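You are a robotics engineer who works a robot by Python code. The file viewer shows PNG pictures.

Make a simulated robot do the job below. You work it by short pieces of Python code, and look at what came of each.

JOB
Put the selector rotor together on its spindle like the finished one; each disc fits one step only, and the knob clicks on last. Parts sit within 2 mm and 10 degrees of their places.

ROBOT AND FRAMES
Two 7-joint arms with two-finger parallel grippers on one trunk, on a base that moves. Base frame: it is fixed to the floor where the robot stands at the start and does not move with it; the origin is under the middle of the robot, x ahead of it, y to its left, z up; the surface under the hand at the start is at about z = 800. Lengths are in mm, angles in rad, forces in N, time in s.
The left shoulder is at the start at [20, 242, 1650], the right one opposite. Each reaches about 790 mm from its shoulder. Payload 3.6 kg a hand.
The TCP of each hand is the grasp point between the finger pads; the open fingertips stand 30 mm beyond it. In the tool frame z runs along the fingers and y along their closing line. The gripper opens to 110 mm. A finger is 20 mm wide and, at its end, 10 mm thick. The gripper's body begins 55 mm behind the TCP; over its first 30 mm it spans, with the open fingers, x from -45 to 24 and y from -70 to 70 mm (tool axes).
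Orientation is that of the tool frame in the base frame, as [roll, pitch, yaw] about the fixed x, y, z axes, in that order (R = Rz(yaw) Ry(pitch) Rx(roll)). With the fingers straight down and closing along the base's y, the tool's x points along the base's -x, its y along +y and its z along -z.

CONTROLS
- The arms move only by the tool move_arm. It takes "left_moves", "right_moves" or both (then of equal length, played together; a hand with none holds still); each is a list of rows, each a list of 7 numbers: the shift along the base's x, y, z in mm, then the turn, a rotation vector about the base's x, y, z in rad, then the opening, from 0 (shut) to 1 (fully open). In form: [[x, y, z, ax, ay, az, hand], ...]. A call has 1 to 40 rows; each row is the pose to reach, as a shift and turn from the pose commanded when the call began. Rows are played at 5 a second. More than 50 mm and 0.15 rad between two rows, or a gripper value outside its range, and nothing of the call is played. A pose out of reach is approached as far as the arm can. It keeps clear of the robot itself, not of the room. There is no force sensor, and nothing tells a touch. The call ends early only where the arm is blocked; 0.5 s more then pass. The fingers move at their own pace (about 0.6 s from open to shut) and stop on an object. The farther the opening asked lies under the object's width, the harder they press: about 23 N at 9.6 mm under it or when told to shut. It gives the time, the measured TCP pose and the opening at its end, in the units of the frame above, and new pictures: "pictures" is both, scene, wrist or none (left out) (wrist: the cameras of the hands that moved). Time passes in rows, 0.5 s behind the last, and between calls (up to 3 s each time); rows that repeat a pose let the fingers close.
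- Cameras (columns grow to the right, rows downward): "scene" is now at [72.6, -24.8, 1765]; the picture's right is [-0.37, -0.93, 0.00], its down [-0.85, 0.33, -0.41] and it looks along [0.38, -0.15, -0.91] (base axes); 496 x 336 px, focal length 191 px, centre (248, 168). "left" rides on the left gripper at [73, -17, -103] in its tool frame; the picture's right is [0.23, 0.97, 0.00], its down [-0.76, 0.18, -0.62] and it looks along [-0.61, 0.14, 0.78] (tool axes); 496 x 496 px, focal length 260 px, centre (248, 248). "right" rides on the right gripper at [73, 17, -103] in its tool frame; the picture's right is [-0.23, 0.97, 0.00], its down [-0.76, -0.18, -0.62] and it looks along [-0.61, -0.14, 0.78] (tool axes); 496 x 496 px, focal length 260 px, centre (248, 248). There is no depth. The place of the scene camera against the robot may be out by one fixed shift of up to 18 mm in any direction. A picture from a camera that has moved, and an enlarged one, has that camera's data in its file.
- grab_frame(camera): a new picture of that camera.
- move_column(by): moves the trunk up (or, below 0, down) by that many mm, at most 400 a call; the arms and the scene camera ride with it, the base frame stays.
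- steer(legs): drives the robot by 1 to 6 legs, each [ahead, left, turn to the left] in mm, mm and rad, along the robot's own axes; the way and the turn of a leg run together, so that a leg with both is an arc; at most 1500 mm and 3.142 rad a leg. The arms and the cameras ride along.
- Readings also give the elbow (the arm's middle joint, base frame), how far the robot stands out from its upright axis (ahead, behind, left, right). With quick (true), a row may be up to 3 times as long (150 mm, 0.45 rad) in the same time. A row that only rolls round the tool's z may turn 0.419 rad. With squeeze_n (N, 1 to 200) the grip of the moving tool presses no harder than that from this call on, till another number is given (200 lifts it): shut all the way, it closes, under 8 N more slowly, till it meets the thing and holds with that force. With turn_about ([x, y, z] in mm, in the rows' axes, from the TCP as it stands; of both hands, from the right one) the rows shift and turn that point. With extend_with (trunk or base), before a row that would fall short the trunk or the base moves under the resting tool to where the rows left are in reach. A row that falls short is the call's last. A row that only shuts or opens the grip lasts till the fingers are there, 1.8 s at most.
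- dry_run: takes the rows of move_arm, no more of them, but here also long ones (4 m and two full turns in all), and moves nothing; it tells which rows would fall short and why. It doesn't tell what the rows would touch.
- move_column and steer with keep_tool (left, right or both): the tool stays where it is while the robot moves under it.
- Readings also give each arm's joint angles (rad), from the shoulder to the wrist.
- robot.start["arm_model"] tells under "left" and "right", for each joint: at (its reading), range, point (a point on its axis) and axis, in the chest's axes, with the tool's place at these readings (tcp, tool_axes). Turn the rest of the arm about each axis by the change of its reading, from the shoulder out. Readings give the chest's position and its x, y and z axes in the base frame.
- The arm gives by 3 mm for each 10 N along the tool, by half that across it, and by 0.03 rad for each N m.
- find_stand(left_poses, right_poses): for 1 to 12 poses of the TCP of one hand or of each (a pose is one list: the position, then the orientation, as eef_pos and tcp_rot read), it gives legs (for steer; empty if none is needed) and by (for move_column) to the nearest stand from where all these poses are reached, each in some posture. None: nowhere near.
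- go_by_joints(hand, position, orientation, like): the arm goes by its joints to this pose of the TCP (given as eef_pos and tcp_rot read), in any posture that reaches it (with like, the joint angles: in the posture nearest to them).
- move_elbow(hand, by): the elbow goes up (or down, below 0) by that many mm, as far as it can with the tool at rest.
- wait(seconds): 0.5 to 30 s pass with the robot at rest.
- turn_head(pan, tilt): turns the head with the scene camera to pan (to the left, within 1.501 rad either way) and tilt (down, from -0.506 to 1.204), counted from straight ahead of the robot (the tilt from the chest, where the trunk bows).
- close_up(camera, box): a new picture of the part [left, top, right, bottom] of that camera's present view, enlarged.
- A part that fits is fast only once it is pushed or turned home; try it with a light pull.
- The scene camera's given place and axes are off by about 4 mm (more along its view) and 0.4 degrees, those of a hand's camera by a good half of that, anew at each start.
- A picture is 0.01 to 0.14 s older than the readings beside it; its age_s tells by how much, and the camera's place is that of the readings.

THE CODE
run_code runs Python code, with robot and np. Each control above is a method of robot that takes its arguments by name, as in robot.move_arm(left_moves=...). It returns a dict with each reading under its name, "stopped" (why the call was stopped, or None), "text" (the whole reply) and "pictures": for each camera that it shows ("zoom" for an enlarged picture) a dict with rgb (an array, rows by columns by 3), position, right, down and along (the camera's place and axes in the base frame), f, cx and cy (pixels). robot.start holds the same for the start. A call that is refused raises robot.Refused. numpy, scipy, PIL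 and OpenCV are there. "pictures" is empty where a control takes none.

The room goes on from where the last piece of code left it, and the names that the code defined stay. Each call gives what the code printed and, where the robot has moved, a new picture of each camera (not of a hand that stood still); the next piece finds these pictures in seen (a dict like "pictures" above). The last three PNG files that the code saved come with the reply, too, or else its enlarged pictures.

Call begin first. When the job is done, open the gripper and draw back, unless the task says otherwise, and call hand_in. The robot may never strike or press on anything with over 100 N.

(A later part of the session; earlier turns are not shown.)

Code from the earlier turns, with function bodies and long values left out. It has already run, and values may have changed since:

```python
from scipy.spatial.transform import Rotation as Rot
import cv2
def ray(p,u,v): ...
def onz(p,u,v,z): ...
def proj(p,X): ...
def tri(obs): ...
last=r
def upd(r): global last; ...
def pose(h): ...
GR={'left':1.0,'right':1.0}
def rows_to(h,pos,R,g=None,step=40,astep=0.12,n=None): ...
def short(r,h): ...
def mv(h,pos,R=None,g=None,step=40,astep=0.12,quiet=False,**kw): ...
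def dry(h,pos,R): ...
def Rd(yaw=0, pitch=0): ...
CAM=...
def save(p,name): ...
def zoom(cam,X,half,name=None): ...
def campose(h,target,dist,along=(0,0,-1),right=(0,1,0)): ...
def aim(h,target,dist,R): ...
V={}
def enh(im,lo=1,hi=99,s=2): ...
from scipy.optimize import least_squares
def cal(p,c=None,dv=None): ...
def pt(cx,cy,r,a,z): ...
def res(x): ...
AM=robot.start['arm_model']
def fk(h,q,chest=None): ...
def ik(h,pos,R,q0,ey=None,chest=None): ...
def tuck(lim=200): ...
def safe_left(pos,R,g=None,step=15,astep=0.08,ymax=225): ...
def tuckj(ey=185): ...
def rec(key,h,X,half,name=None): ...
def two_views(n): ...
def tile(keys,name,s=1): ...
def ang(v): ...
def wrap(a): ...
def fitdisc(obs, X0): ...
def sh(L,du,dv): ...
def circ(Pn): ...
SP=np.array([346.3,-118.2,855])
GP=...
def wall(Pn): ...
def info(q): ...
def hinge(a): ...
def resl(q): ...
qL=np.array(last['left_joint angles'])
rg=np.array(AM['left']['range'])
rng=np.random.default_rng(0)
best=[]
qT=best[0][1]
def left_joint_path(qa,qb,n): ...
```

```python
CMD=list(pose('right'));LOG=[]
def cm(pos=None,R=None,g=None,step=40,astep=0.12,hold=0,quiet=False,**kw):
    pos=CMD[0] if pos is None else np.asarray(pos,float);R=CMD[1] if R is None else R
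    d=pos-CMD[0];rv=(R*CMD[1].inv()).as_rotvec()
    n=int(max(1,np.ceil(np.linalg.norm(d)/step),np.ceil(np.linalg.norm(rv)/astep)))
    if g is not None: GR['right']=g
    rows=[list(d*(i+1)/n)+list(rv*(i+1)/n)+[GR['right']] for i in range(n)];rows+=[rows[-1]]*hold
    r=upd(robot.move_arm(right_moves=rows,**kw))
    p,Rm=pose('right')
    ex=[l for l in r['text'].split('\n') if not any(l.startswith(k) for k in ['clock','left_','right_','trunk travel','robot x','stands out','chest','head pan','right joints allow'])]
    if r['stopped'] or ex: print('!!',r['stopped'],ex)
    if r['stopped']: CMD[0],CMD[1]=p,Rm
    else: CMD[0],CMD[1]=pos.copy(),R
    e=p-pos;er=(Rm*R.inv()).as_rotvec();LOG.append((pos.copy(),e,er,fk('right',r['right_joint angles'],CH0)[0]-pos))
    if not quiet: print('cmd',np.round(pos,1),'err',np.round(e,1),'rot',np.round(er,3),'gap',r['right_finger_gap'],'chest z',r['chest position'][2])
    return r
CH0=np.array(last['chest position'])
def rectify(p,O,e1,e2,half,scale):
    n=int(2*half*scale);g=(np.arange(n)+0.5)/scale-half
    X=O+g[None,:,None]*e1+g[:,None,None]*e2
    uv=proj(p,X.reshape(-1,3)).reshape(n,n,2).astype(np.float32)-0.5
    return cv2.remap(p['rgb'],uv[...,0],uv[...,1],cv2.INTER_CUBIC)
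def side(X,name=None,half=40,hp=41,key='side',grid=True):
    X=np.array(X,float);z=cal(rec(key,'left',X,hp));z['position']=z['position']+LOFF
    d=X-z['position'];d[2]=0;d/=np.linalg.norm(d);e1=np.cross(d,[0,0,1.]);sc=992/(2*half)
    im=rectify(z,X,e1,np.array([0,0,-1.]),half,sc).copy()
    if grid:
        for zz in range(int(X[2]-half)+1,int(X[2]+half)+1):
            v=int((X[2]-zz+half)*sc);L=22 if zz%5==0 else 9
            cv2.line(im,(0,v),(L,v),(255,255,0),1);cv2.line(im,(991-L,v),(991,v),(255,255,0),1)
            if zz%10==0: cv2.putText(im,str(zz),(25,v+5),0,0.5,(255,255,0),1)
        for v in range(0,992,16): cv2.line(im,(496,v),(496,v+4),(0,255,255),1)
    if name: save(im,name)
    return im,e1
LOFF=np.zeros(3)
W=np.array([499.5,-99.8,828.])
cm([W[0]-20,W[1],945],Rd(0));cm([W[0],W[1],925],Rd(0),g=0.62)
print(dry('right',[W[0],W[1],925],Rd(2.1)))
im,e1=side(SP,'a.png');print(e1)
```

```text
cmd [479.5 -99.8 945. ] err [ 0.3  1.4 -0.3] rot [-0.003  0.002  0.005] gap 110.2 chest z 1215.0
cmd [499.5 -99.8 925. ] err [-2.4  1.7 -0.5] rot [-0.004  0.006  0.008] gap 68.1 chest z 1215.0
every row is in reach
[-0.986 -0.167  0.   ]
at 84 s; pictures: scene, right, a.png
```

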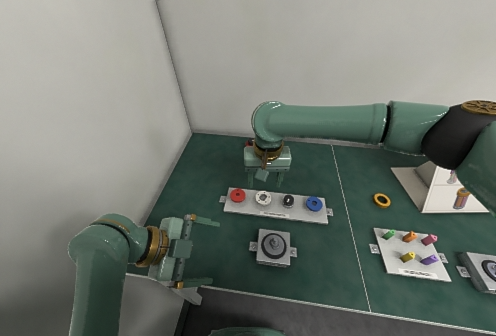

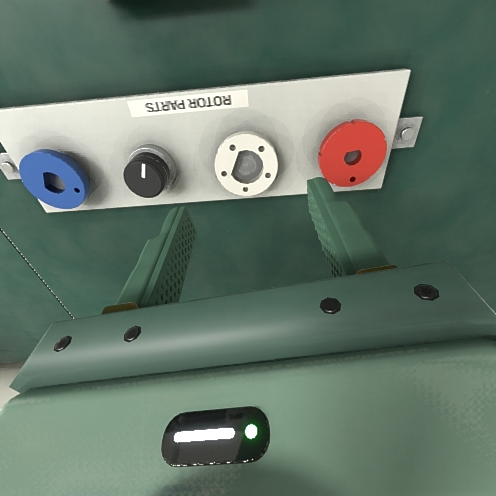

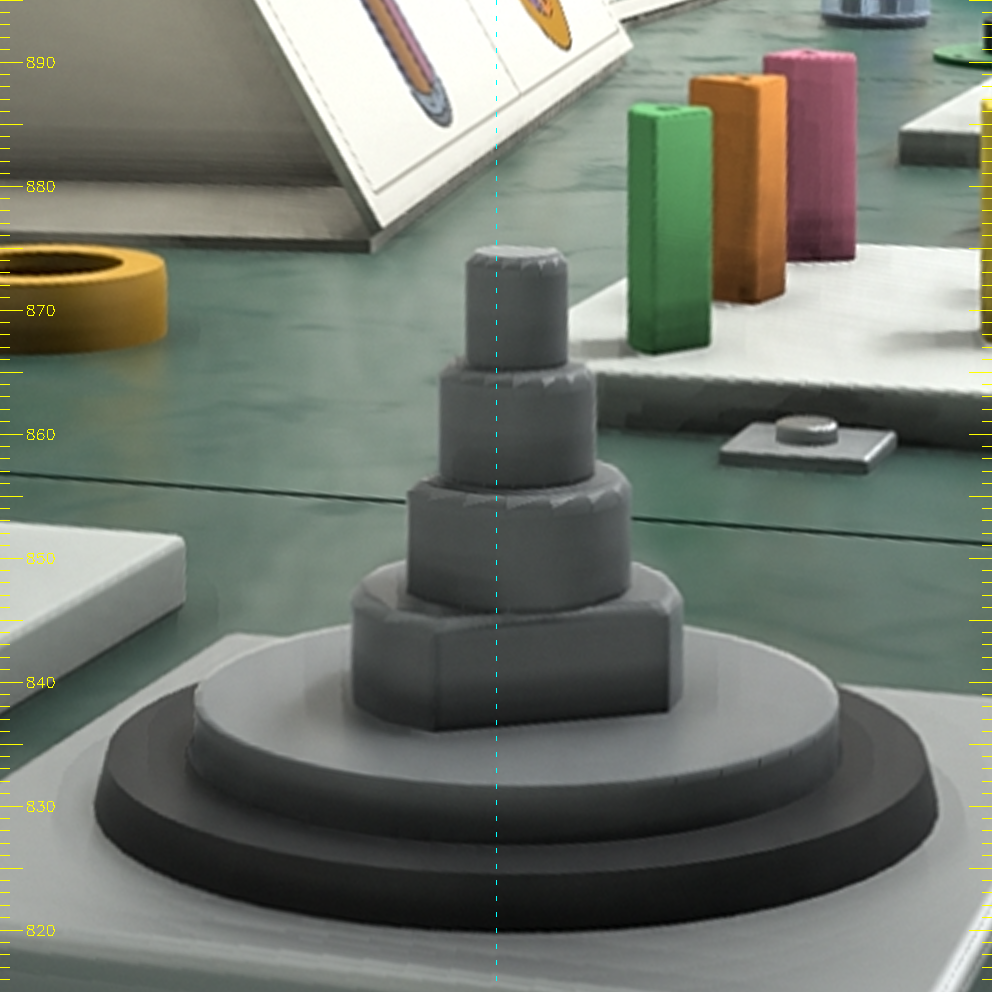

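```python
LCAM={k:np.array(cal(V['side'])[k]) for k in ['position','right','down','along']}
LCAM['position']=LCAM['position']-e1*1.7+np.array([0,0,-1.7])
def side(X,name=None,half=40,hp=41,key='side',grid=True,take=True):
    X=np.array(X,float)
    if take:
        p=dict(LCAM,f=259.7,cx=248,cy=248);u,v=proj(p,X);u=int(round(min(max(u,hp),496-hp)));v=int(round(min(max(v,hp),496-hp)))
        z=robot.close_up(camera='left',box=[u-hp,v-hp,u+hp,v+hp])['pictures']['zoom'];z.update(LCAM);V[key]=z
    z=V[key]
    d=X-z['position'];d[2]=0;d/=np.linalg.norm(d);e1=np.cross(d,[0,0,1.]);sc=992/(2*half)
    im=rectify(z,X,e1,np.array([0,0,-1.]),half,sc).copy()
    if grid:
        for zz in range(int(X[2]-half)+1,int(X[2]+half)+1):
            v=int((X[2]-zz+half)*sc);L=22 if zz%5==0 else 9
            cv2.line(im,(0,v),(L,v),(255,255,0),1);cv2.line(im,(991-L,v),(991,v),(255,255,0),1)
            if zz%10==0: cv2.putText(im,str(zz),(25,v+5),0,0.5,(255,255,0),1)
        for v in range(0,992,16): cv2.line(im,(496,v),(496,v+4),(0,255,255),1)
    if name: save(im,name)
    return im,e1
YW=np.radians(130)
cm([W[0],W[1],920],Rd(YW))
cm([W[0],W[1],885],hold=2)
rec('w1','right',W,50,'a.png')
cm([W[0],W[1],868],hold=2)
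rec('w2','right',W,56,'b.png')
im,e=side(W+[0,0,5],'c.png',half=50,hp=55);print(e)
print(last['right_joint angles'],last['right_elbow'])
```

```text
cmd [499.5 -99.8 920. ] err [-0.2  1.7 -1.2] rot [ 0.    -0.     0.008] gap 68.1 chest z 1215.0
cmd [499.5 -99.8 885. ] err [0.3 1.6 0.4] rot [ 0.001 -0.001  0.006] gap 68.1 chest z 1215.0
cmd [499.5 -99.8 868. ] err [ 0.6  1.9 -1.7] rot [ 0.    -0.     0.003] gap 68.1 chest z 1215.0
[-0.807 -0.591  0.   ]
[1.295, 0.26, -1.487, 1.375, 1.747, -1.778, -0.604] [346.8, -344.1, 1094.7]
at 90 s; pictures: scene, right, a.png, b.png, c.png
```

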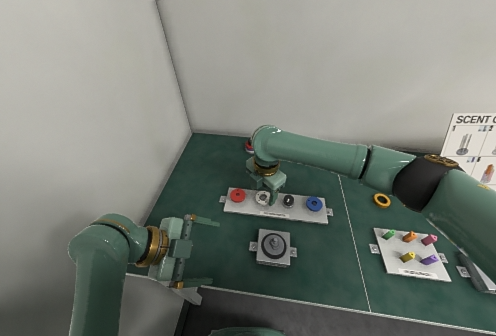

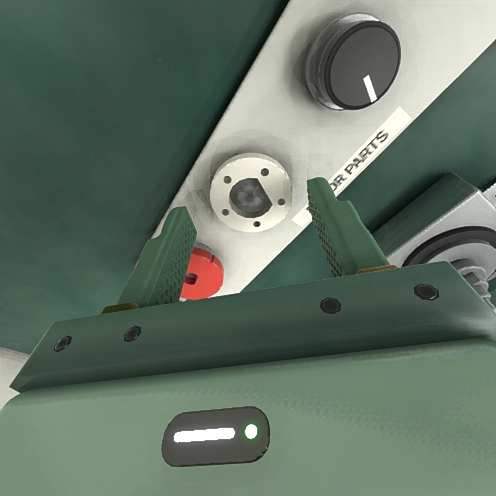

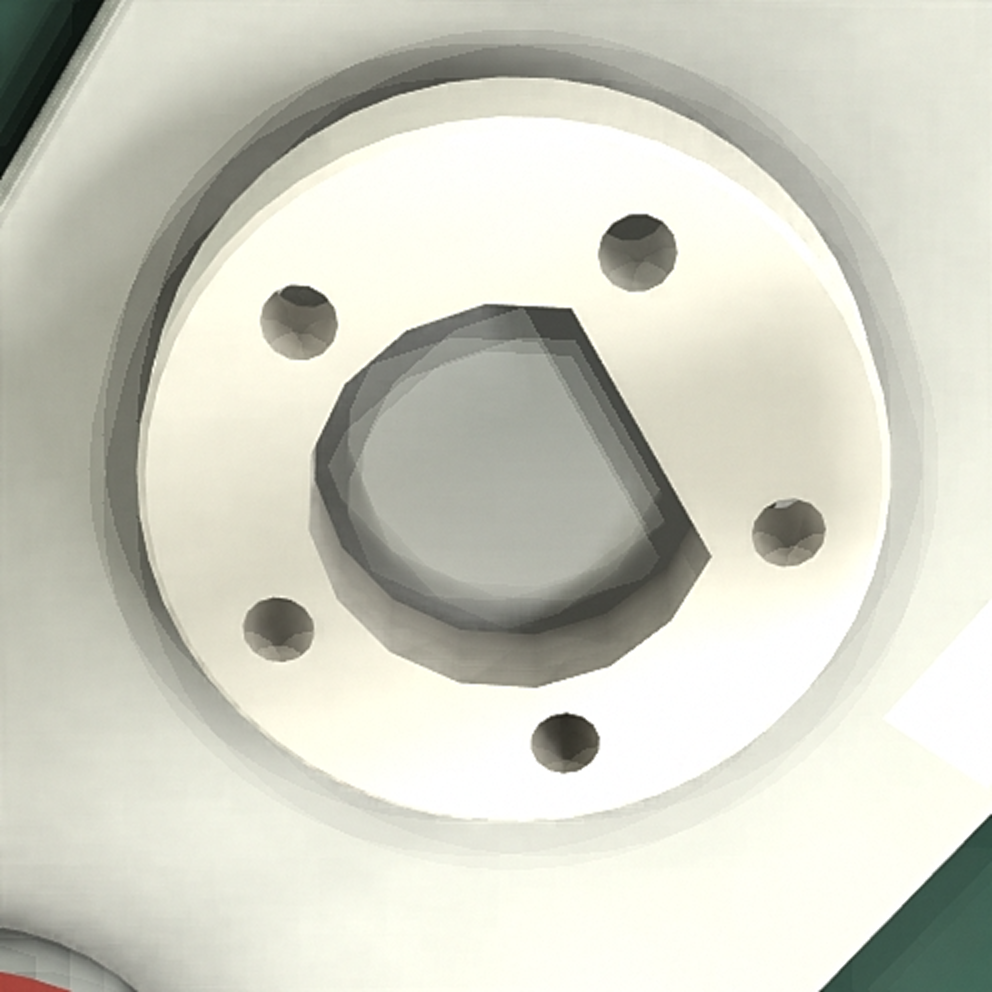

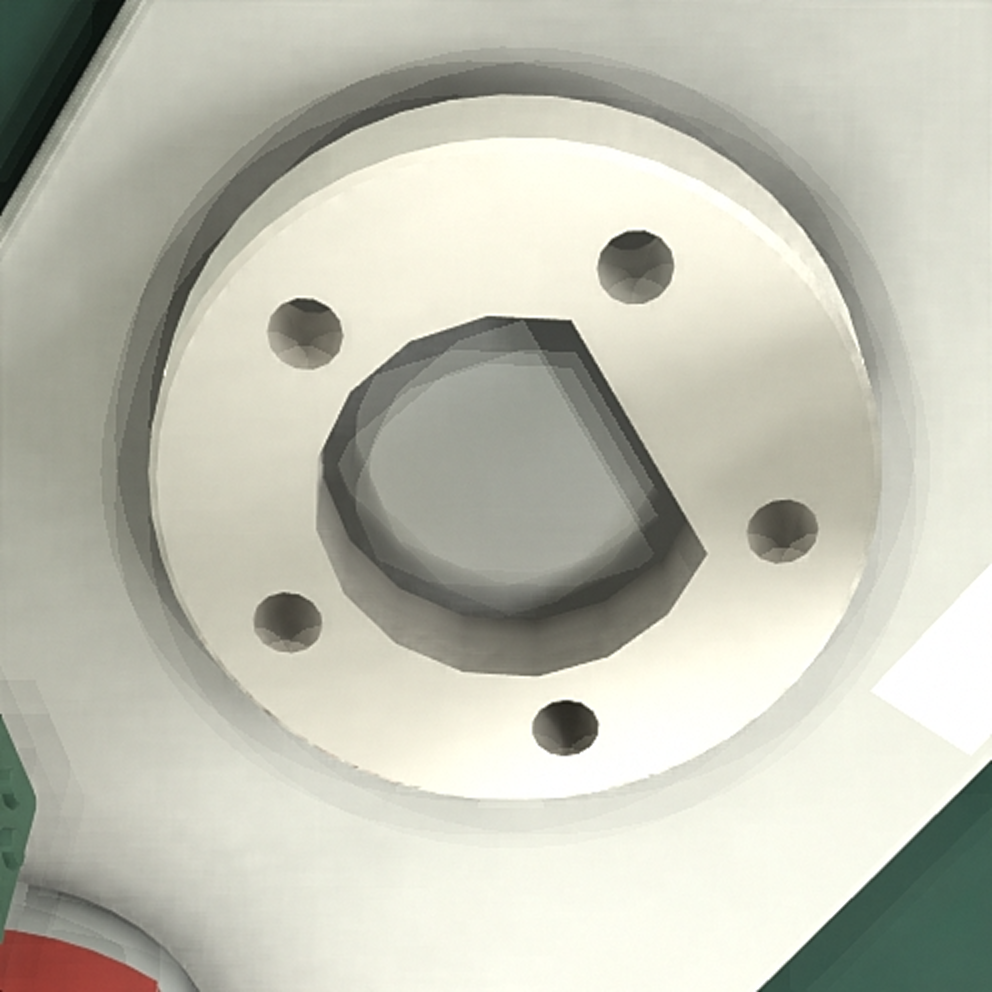

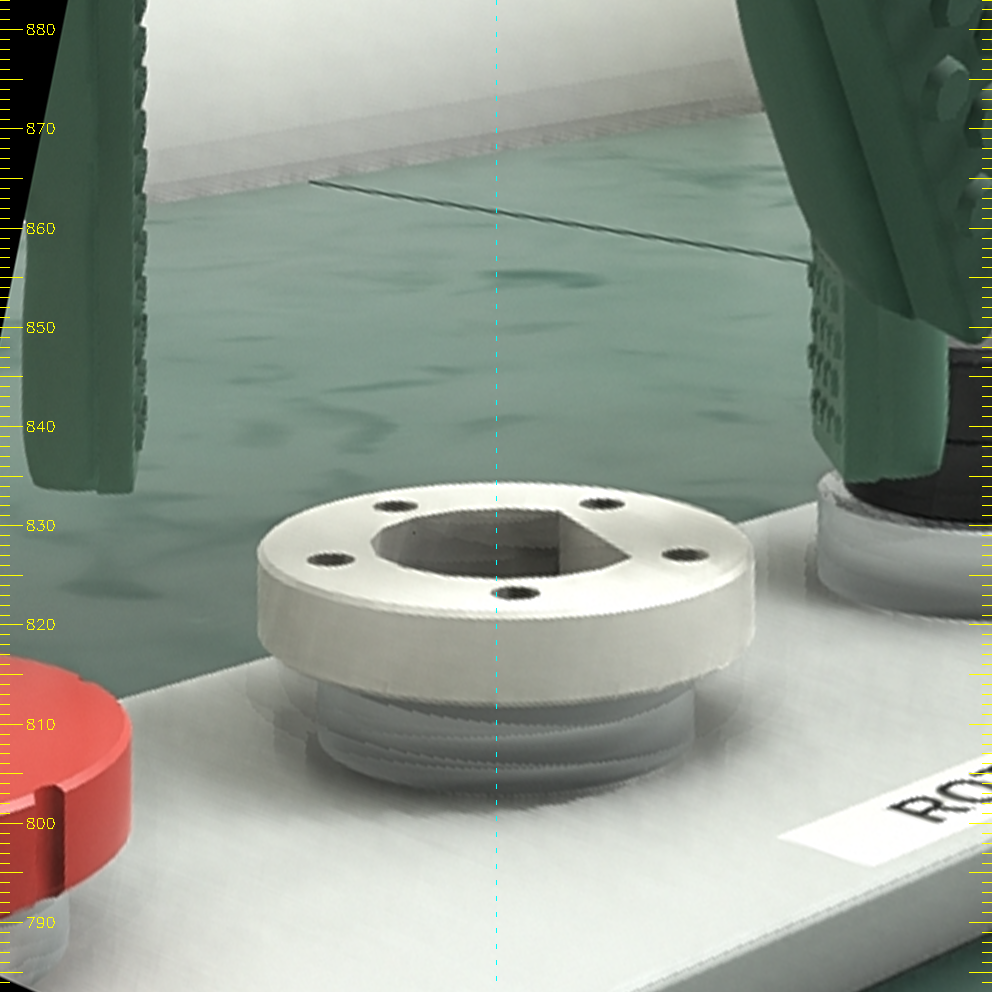

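```python
from scipy.ndimage import map_coordinates,gaussian_filter
def toolcam(p):
    # picture p with the camera in a hand-fixed upright frame (x ahead, y left, z up when yaw=0), origin at TCP
    c,cr,cd,ca=CAM['right'];R=Rd(0)
    q=dict(p,position=R.apply(c),right=R.apply(cr),down=R.apply(cd),along=R.apply(ca),h='right');return cal(q)
def dpoly(r,ha=45,n=5):
    A=np.radians(np.linspace(ha,360-ha,13));Pv=np.c_[r*np.cos(A),r*np.sin(A)];Pv=np.vstack([Pv,Pv[:1]]);o=[];T=[]
    for i in range(13):
        m=n if i<12 else 4*n
        for t in np.linspace(.2,.8,m) if i<12 else np.linspace(.06,.94,m): o.append(Pv[i]*(1-t)+Pv[i+1]*t);T.append(Pv[i+1]-Pv[i])
    T=np.array(T);return np.array(o),T/np.linalg.norm(T,axis=1)[:,None]
def arc(r,z,a0,a1,n=50):
    A=np.radians(np.linspace(a0,a1,n));return np.c_[r*np.cos(A),r*np.sin(A),np.full(n,z)],np.c_[-np.sin(A),np.cos(A),0*A]
def edgefit(q,model,x0,prior=None,ranges=(10,5,3),thr=4):
    im=gaussian_filter(q['rgb'].astype(float),(0.8,0.8,0));x=np.array(x0,float)
    for rgx in ranges:
        X,T=model(x);uv=proj(q,X);t=proj(q,X+0.05*T)-uv;t/=np.linalg.norm(t,axis=1)[:,None];nn=np.c_[-t[:,1],t[:,0]]
        s=np.arange(-rgx-1,rgx+1.01,0.25);Sx=uv[:,None,:]+s[None,:,None]*nn[:,None,:]-0.5
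        pr=np.stack([map_coordinates(im[...,c],[Sx[...,1],Sx[...,0]],order=1,mode='nearest') for c in range(3)],-1)
        G=np.linalg.norm(pr[:,4:]-pr[:,:-4],axis=2);sm=s[2:-2];k=G.argmax(1)
        ok=(G.max(1)>thr)&(k>0)&(k<len(sm)-1)&(uv>2).all(1)&(uv<493).all(1)
        E=uv+sm[k][:,None]*nn
        def f(x):
            o=((proj(q,model(x)[0])-E)*nn).sum(1)[ok]
            return o if prior is None else np.r_[o,prior(x)]
        so=least_squares(f,x,loss='cauchy',f_scale=0.7);x=so.x
    return x,np.median(np.abs(so.fun)),ok.sum(),len(ok)
def overlay(q,Xs,name,cols=((255,0,255),(0,255,0),(0,255,255))):
    im=cv2.resize(q['rgb'],None,fx=2,fy=2,interpolation=cv2.INTER_CUBIC)
    for X,c in zip(Xs,cols):
        for u,v in proj(q,X)*2:
            if abs(u)<2000 and abs(v)<2000: cv2.circle(im,(int(u),int(v)),1,c,-1)
    save(im,name)
HEAD=-13.1
def discmodel(x,far=70,near=60):
    cx,cy,z,a,rh=x[:5];tl=x[5:7] if len(x)>5 else (0,0)
    P2,T2=dpoly(rh);Rz=Rot.from_euler('z',a,degrees=True)
    parts=[(Rz.apply(np.c_[P2,0*P2[:,0]]),Rz.apply(np.c_[T2,0*T2[:,0]])),arc(25,-0.7,HEAD-far,HEAD+far),arc(25,-8.6,180+HEAD-near,180+HEAD+near)]
    Rt=Rot.from_rotvec([tl[0],tl[1],0])
    return Rt.apply(np.vstack([p[0] for p in parts]))+[cx,cy,z],Rt.apply(np.vstack([p[1] for p in parts]))
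for k,zz in [('w1',-55.5),('w2',-38.5)]:
    q=toolcam(V[k]);x,*e=edgefit(q,lambda x:discmodel(x,100,65),[0,2,zz,107,13.8],ranges=(16,8,4,3));print(k,x,e)
overlay(q,[discmodel(x,100,65)[0]],'a.png')
```

```text
w1 [ -0.845   3.178 -57.27  106.647  13.787] [np.float64(0.24771159997799352), np.int64(180), 180]
w2 [ -0.746   2.526 -39.298 106.852  13.787] [np.float64(0.24866750524141923), np.int64(180), 180]
at 90 s; pictures: a.png
```

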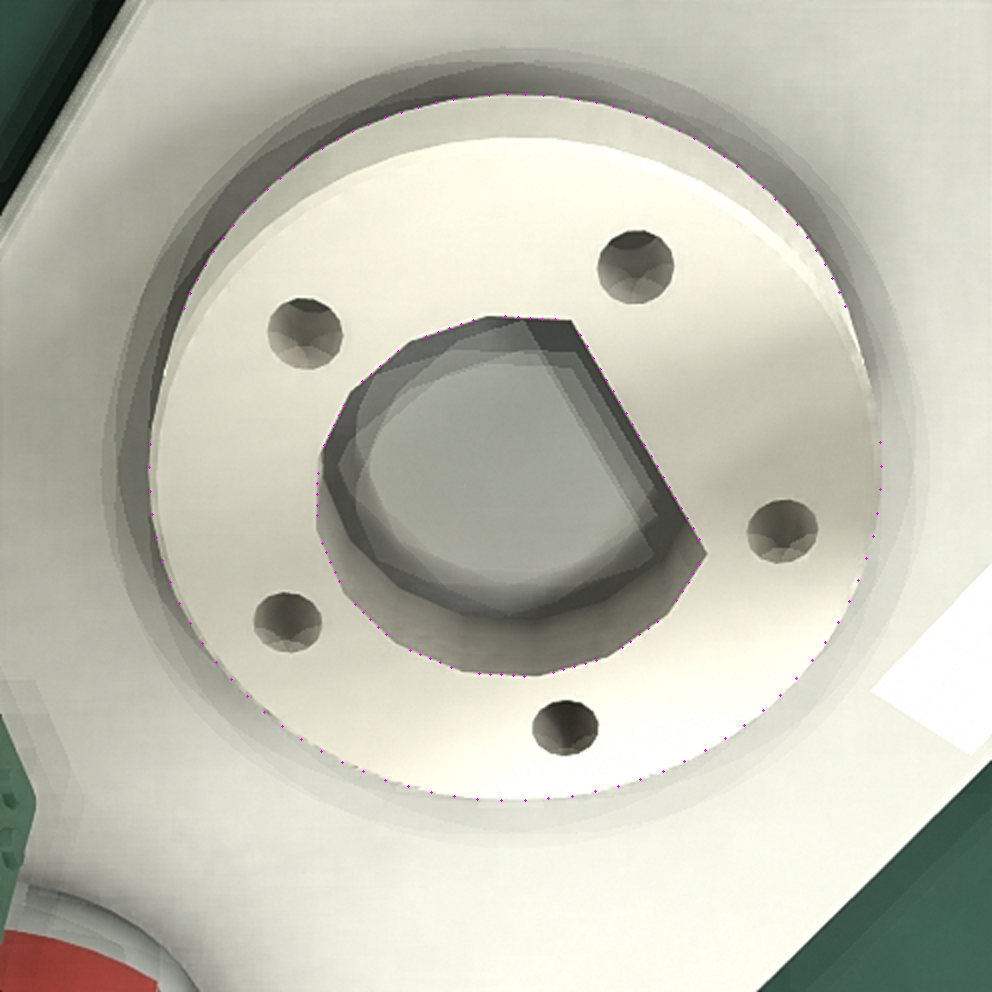

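```python
def yaw_now(): return (CMD[1]*Rd(0).inv()).as_rotvec()[2]
def hshift(dx,dy,dz=0): return CMD[0]+(CMD[1]*Rd(0).inv()).apply([dx,dy,dz])
def inhand(key,x0,ranges=(14,7,4,3),far=70,near=60,name=None,half=64):
    X=CMD[0]+(CMD[1]*Rd(0).inv()).apply(x0[:3]);rec(key,'right',X,half)
    q=toolcam(V[key]);x,*e=edgefit(q,lambda x:discmodel(x,far,near),x0,ranges=ranges);print(key,x,e)
    if name: overlay(q,[discmodel(x,far,near)[0]],name)
    return x
cm(hshift(-0.75,2.3,-3),hold=1)
cm(CMD[0]+[0,0,-13],step=7,hold=2)
x=inhand('w3',[0,0,-23.3,106.8,13.79],name='a.png')
side(W+[0,0,5],'b.png',half=50,hp=55);None
```

```text
cmd [ 498.2 -101.9  865. ] err [ 0.4  0.8 -0.6] rot [ 0.002 -0.002  0.003] gap 68.1 chest z 1215.0
cmd [ 498.2 -101.9  852. ] err [ 0.2  1.1 -0.4] rot [ 0.    -0.     0.003] gap 68.1 chest z 1215.0
w3 [ -0.056  -0.085 -24.568 106.942  13.786] [np.float64(0.24523276151376855), np.int64(180), 180]
at 91 s; pictures: scene, right, a.png, b.png
```

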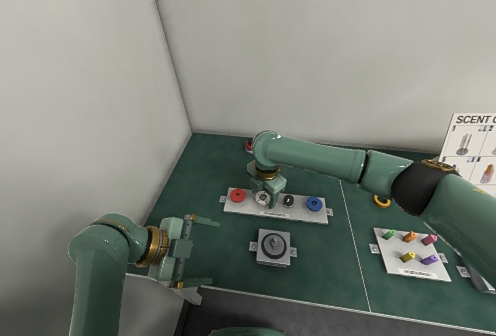

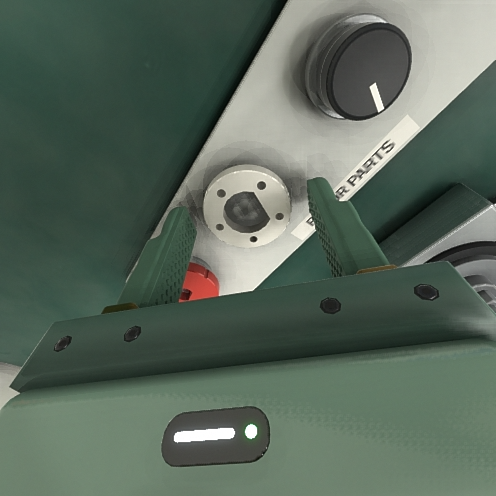

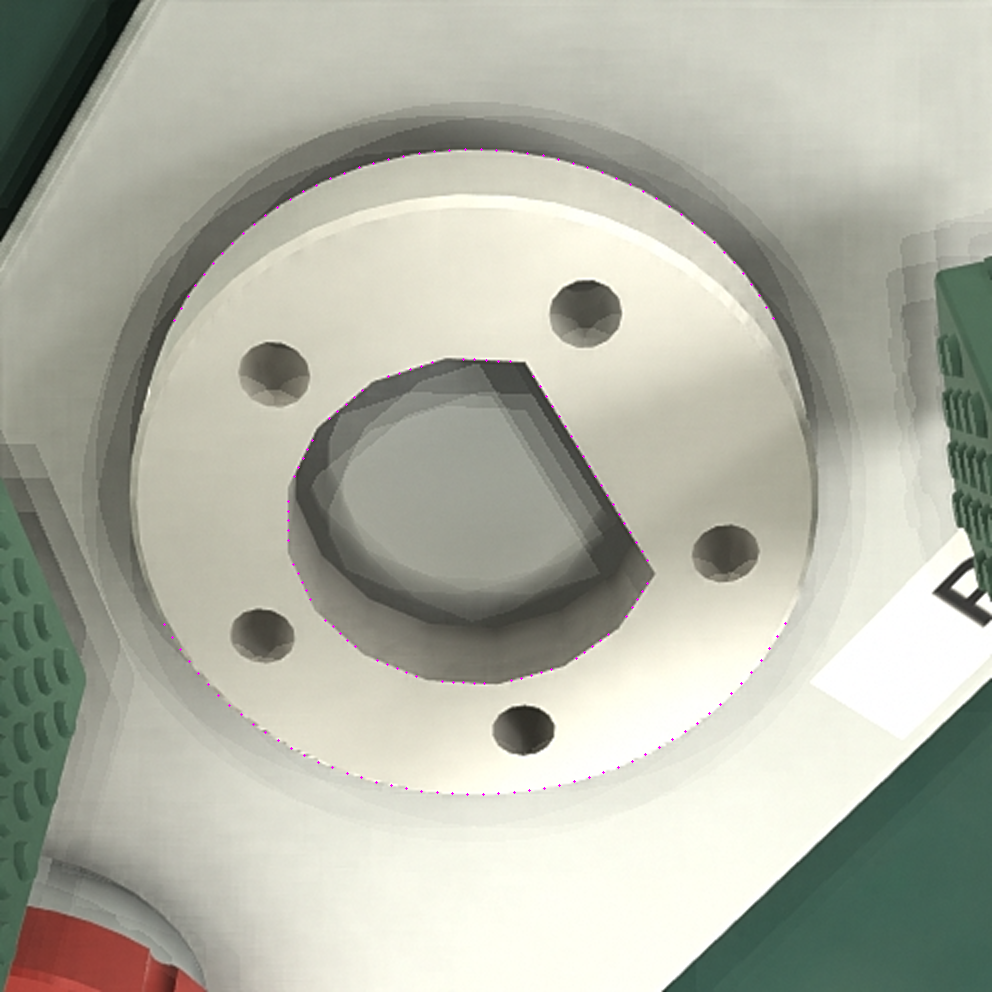

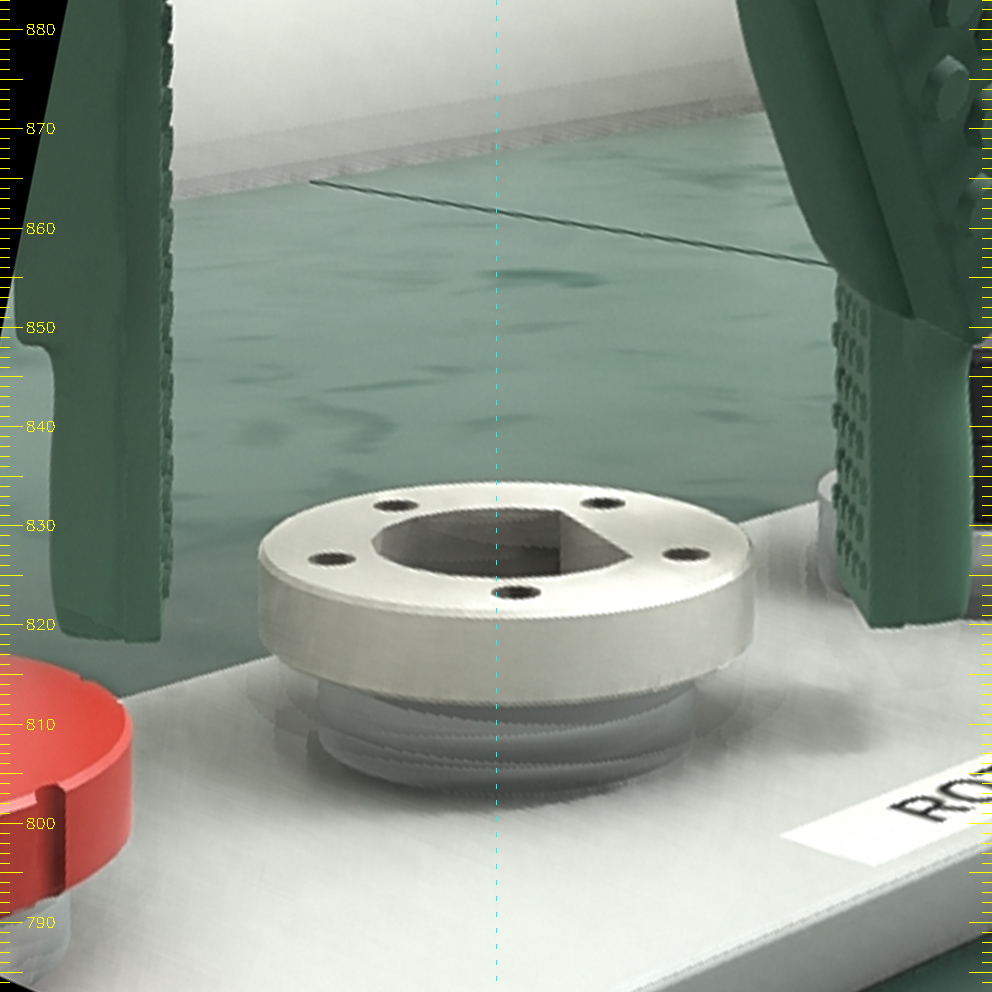

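```python
cm(CMD[0]+[0,0,-1.3],g=0.5,hold=2)
cm(g=0.0,hold=4,squeeze_n=30)
x=inhand('w4',[0,0,-23.3,106.8,13.79])
side(W+[0,0,5],'a.png',half=50,hp=55)
cm(CMD[0]+[0,0,20],step=7,hold=1)
x=inhand('w5',x,name='b.png')
side(W+[0,0,15],'c.png',half=50,hp=55);None
```

```text
cmd [ 498.2 -101.9  850.7] err [-0.2  2.2 -0.3] rot [ 0.    -0.     0.003] gap 55.2 chest z 1215.0
cmd [ 498.2 -101.9  850.7] err [-0.2  2.2  0. ] rot [ 0.    -0.     0.003] gap 48.8 chest z 1215.0
w4 [ -0.567   0.332 -22.893 106.878  13.778] [np.float64(0.24180667313254464), np.int64(180), 180]
cmd [ 498.2 -101.9  870.7] err [0.1 1.7 0.3] rot [ 0.    -0.     0.003] gap 48.8 chest z 1215.0
w5 [ -0.527   0.335 -22.971 106.846  13.794] [np.float64(0.2465482635854782), np.int64(173), 180]
at 94 s; pictures: scene, right, a.png, b.png, c.png
```

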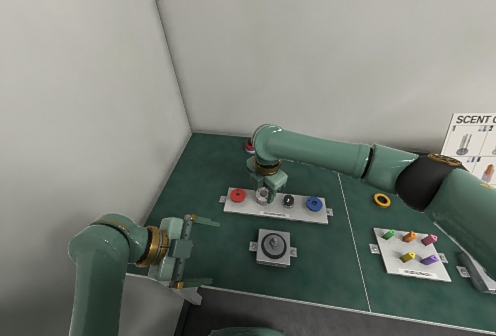

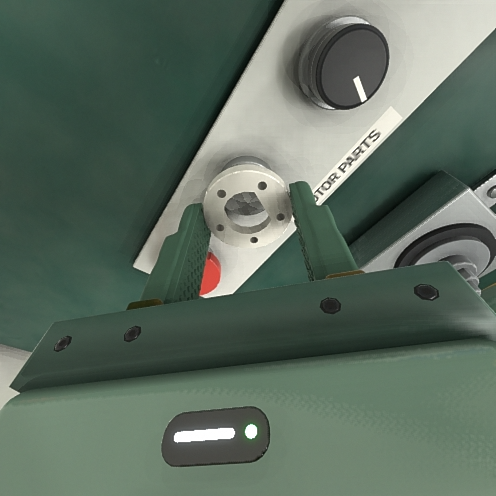

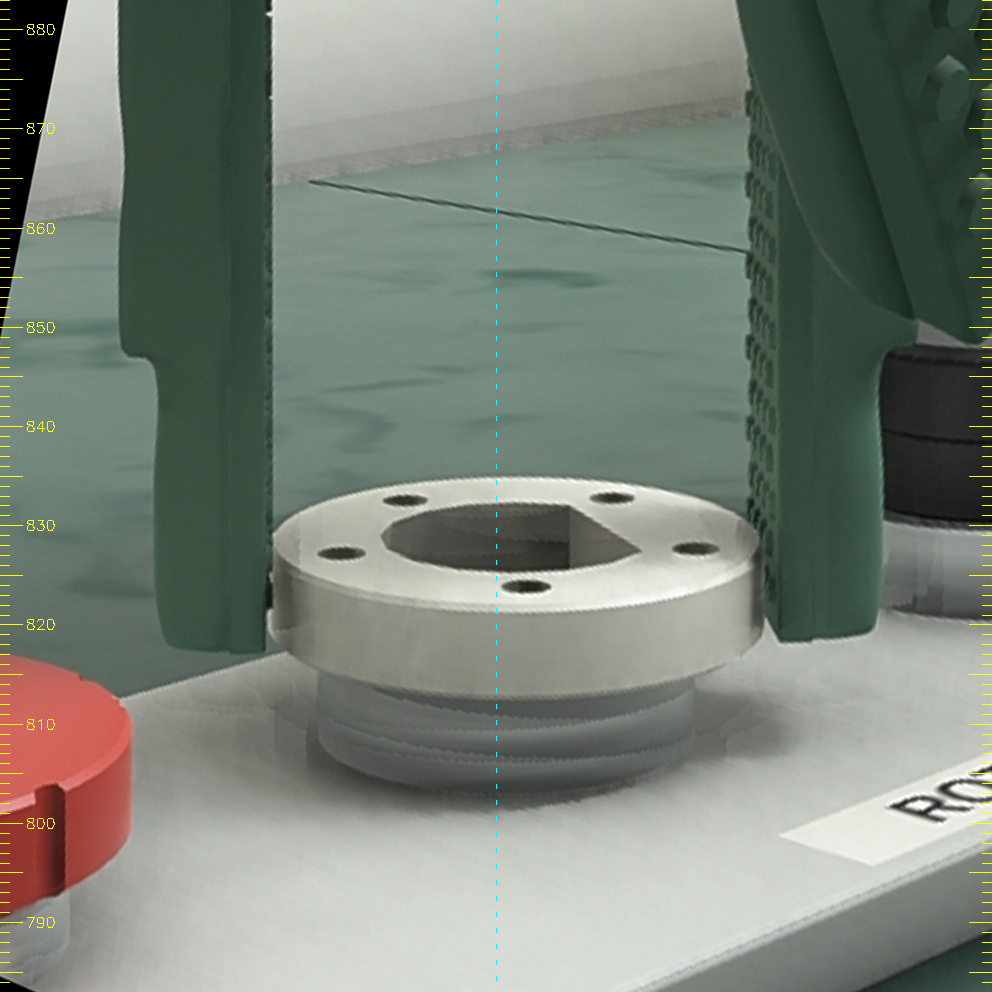

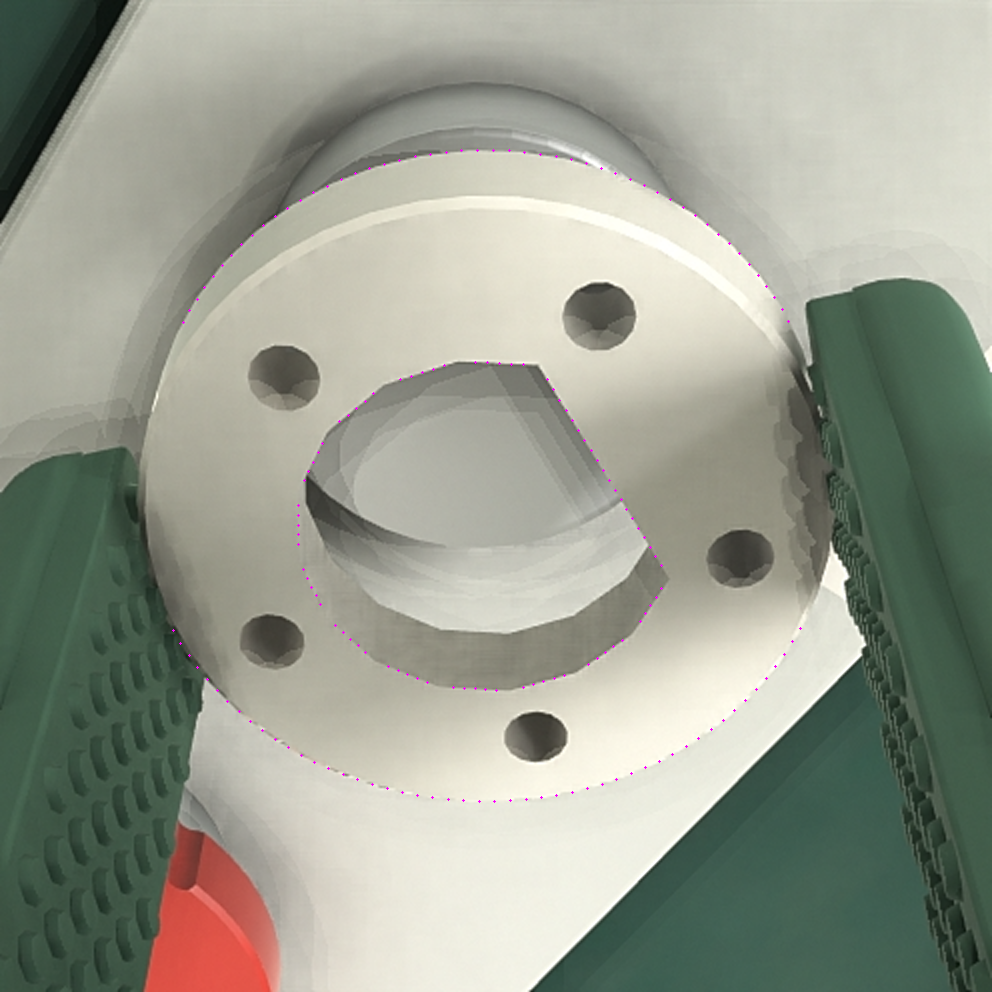

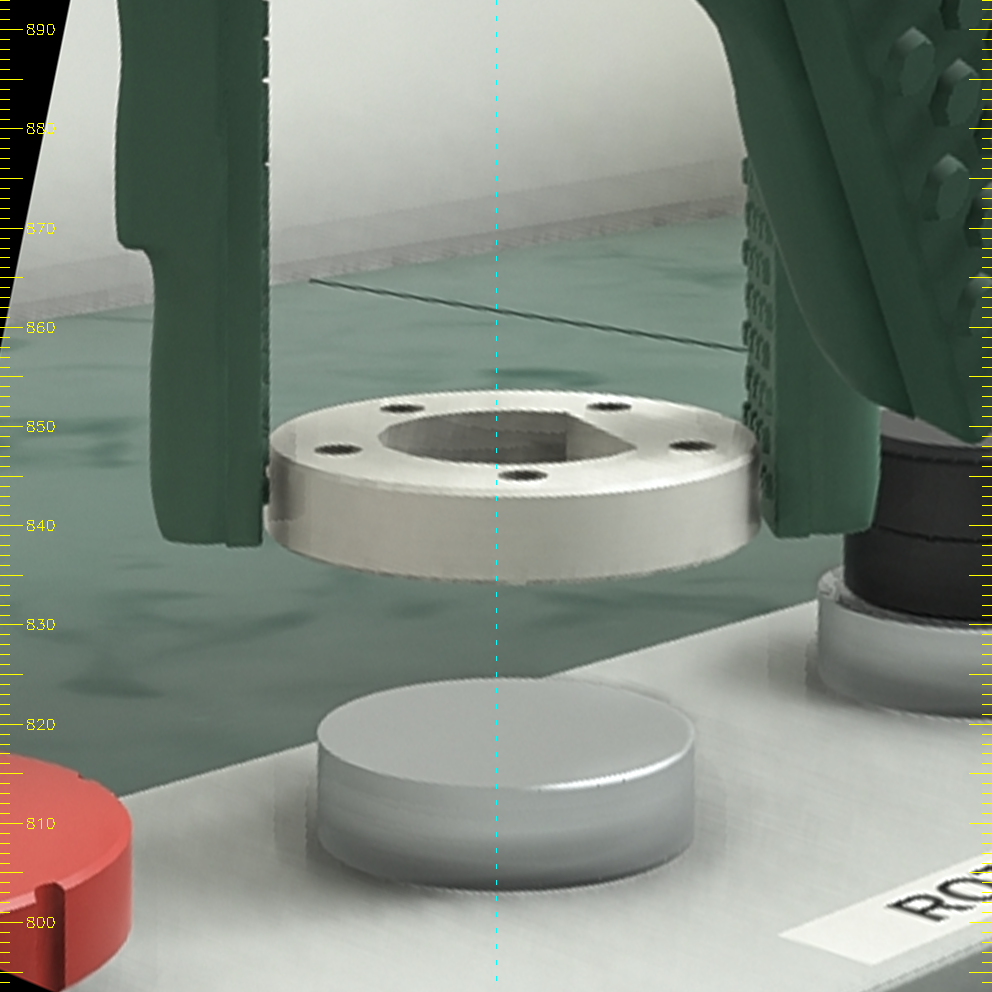

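```python
HX=x.copy()
cm(CMD[0]+[0,0,75])
Y=np.radians(117.0-HX[3])
def over(HX,Y,z): return np.r_[SP[:2]-Rot.from_euler('z',Y).apply([HX[0],HX[1],0])[:2],z]
COFF=np.array([0,-1.5,0])
cm(over(HX,Y,950)+COFF,Rd(Y),step=20,hold=2)
HX=inhand('w6',HX)
z=rec('s1','right',[346.3,-118.2,840],56,'a.png')
print(last['right_joint angles'],last['right_elbow'])
```

```text
cmd [ 498.2 -101.9  945.7] err [0.1 1.5 0.2] rot [-0.     0.     0.003] gap 48.8 chest z 1215.0
cmd [ 346.9 -119.9  950. ] err [ 0.2  1.  -1. ] rot [-0.001  0.002  0.004] gap 48.8 chest z 1215.0
w6 [ -0.44    0.315 -23.081 106.867  13.801] [np.float64(0.25069985957237284), np.int64(178), 180]
[1.724, 0.44, -1.859, 2.142, 1.913, -1.58, 1.997] [358.1, -400.0, 1215.7]
at 99 s; pictures: scene, right, a.png
```

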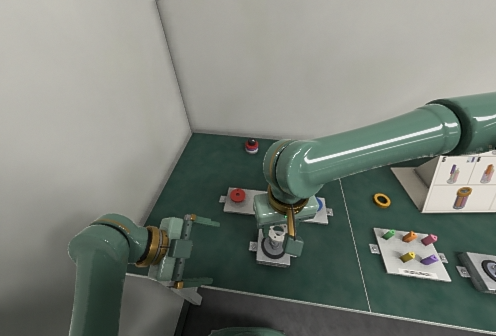

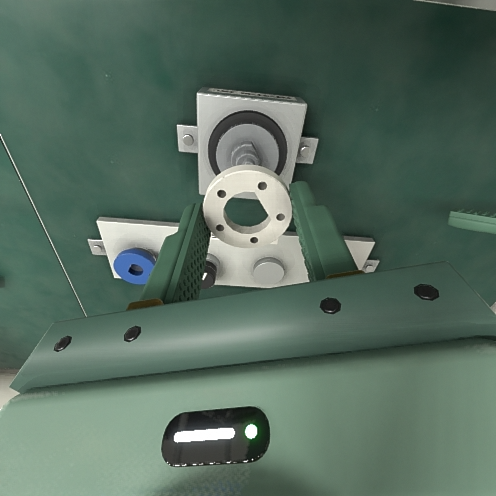

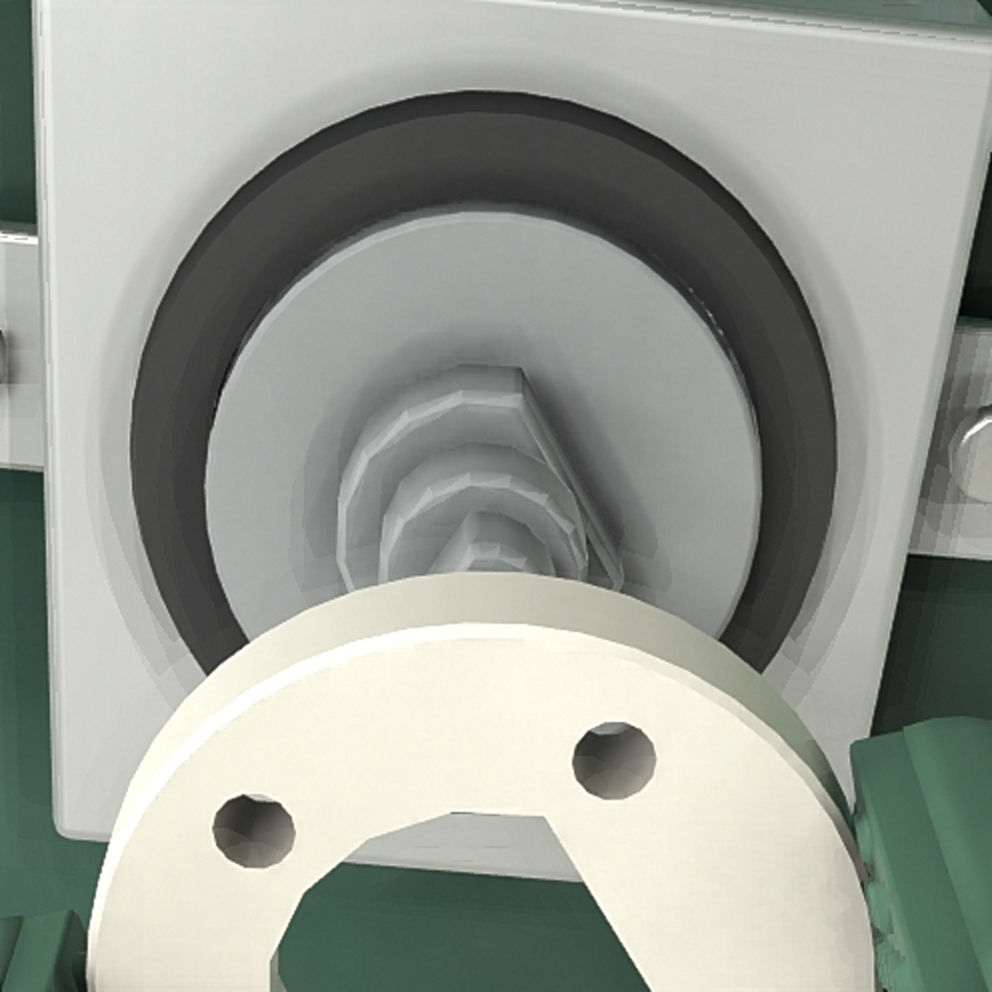

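```python
def spmodel(x):
    cx,cy,z,rr,dz=x[:5]
    parts=[arc(rr,-dz,180+HEAD-75,180+HEAD+75,70),arc(26,-0.4,180+HEAD-115,180+HEAD+115,90)]
    return np.vstack([p[0] for p in parts])+[cx,cy,z],np.vstack([p[1] for p in parts])
q=toolcam(V['s1']);x,*e=edgefit(q,spmodel,[-0.5,0.3,-112.5,34,10],ranges=(8,5,3,2));print(x,e)
overlay(q,[spmodel(x)[0]],'a.png')
for u,v,zz in [(521,368,0),(521,392,8),(624,578,8),(404,390,0),(466,365,0)]:
    X=onz(q,u/2,v/2,x[2]+zz)-x[:3];print(np.hypot(*X[:2]),ang(X))
cm(CMD[0]+[0,0,-42],step=15,hold=2)
side([SP[0],SP[1],860],'b.png');None
```

```text
[  -0.685    0.303 -112.587   33.951    8.606] [np.float64(0.24202665113148533), np.int64(160), 160]
13.526546593628243 152.24968947482665
13.77488564033079 152.98867339860914
13.262661406730409 63.074099225404886
13.28471197283666 -160.50350536555305
13.444363646983824 173.42610756583903
cmd [ 346.9 -119.9  908. ] err [-0.8  2.3 -1.3] rot [0.001 0.002 0.005] gap 48.8 chest z 1214.5
at 100 s; pictures: scene, right, a.png, b.png
```

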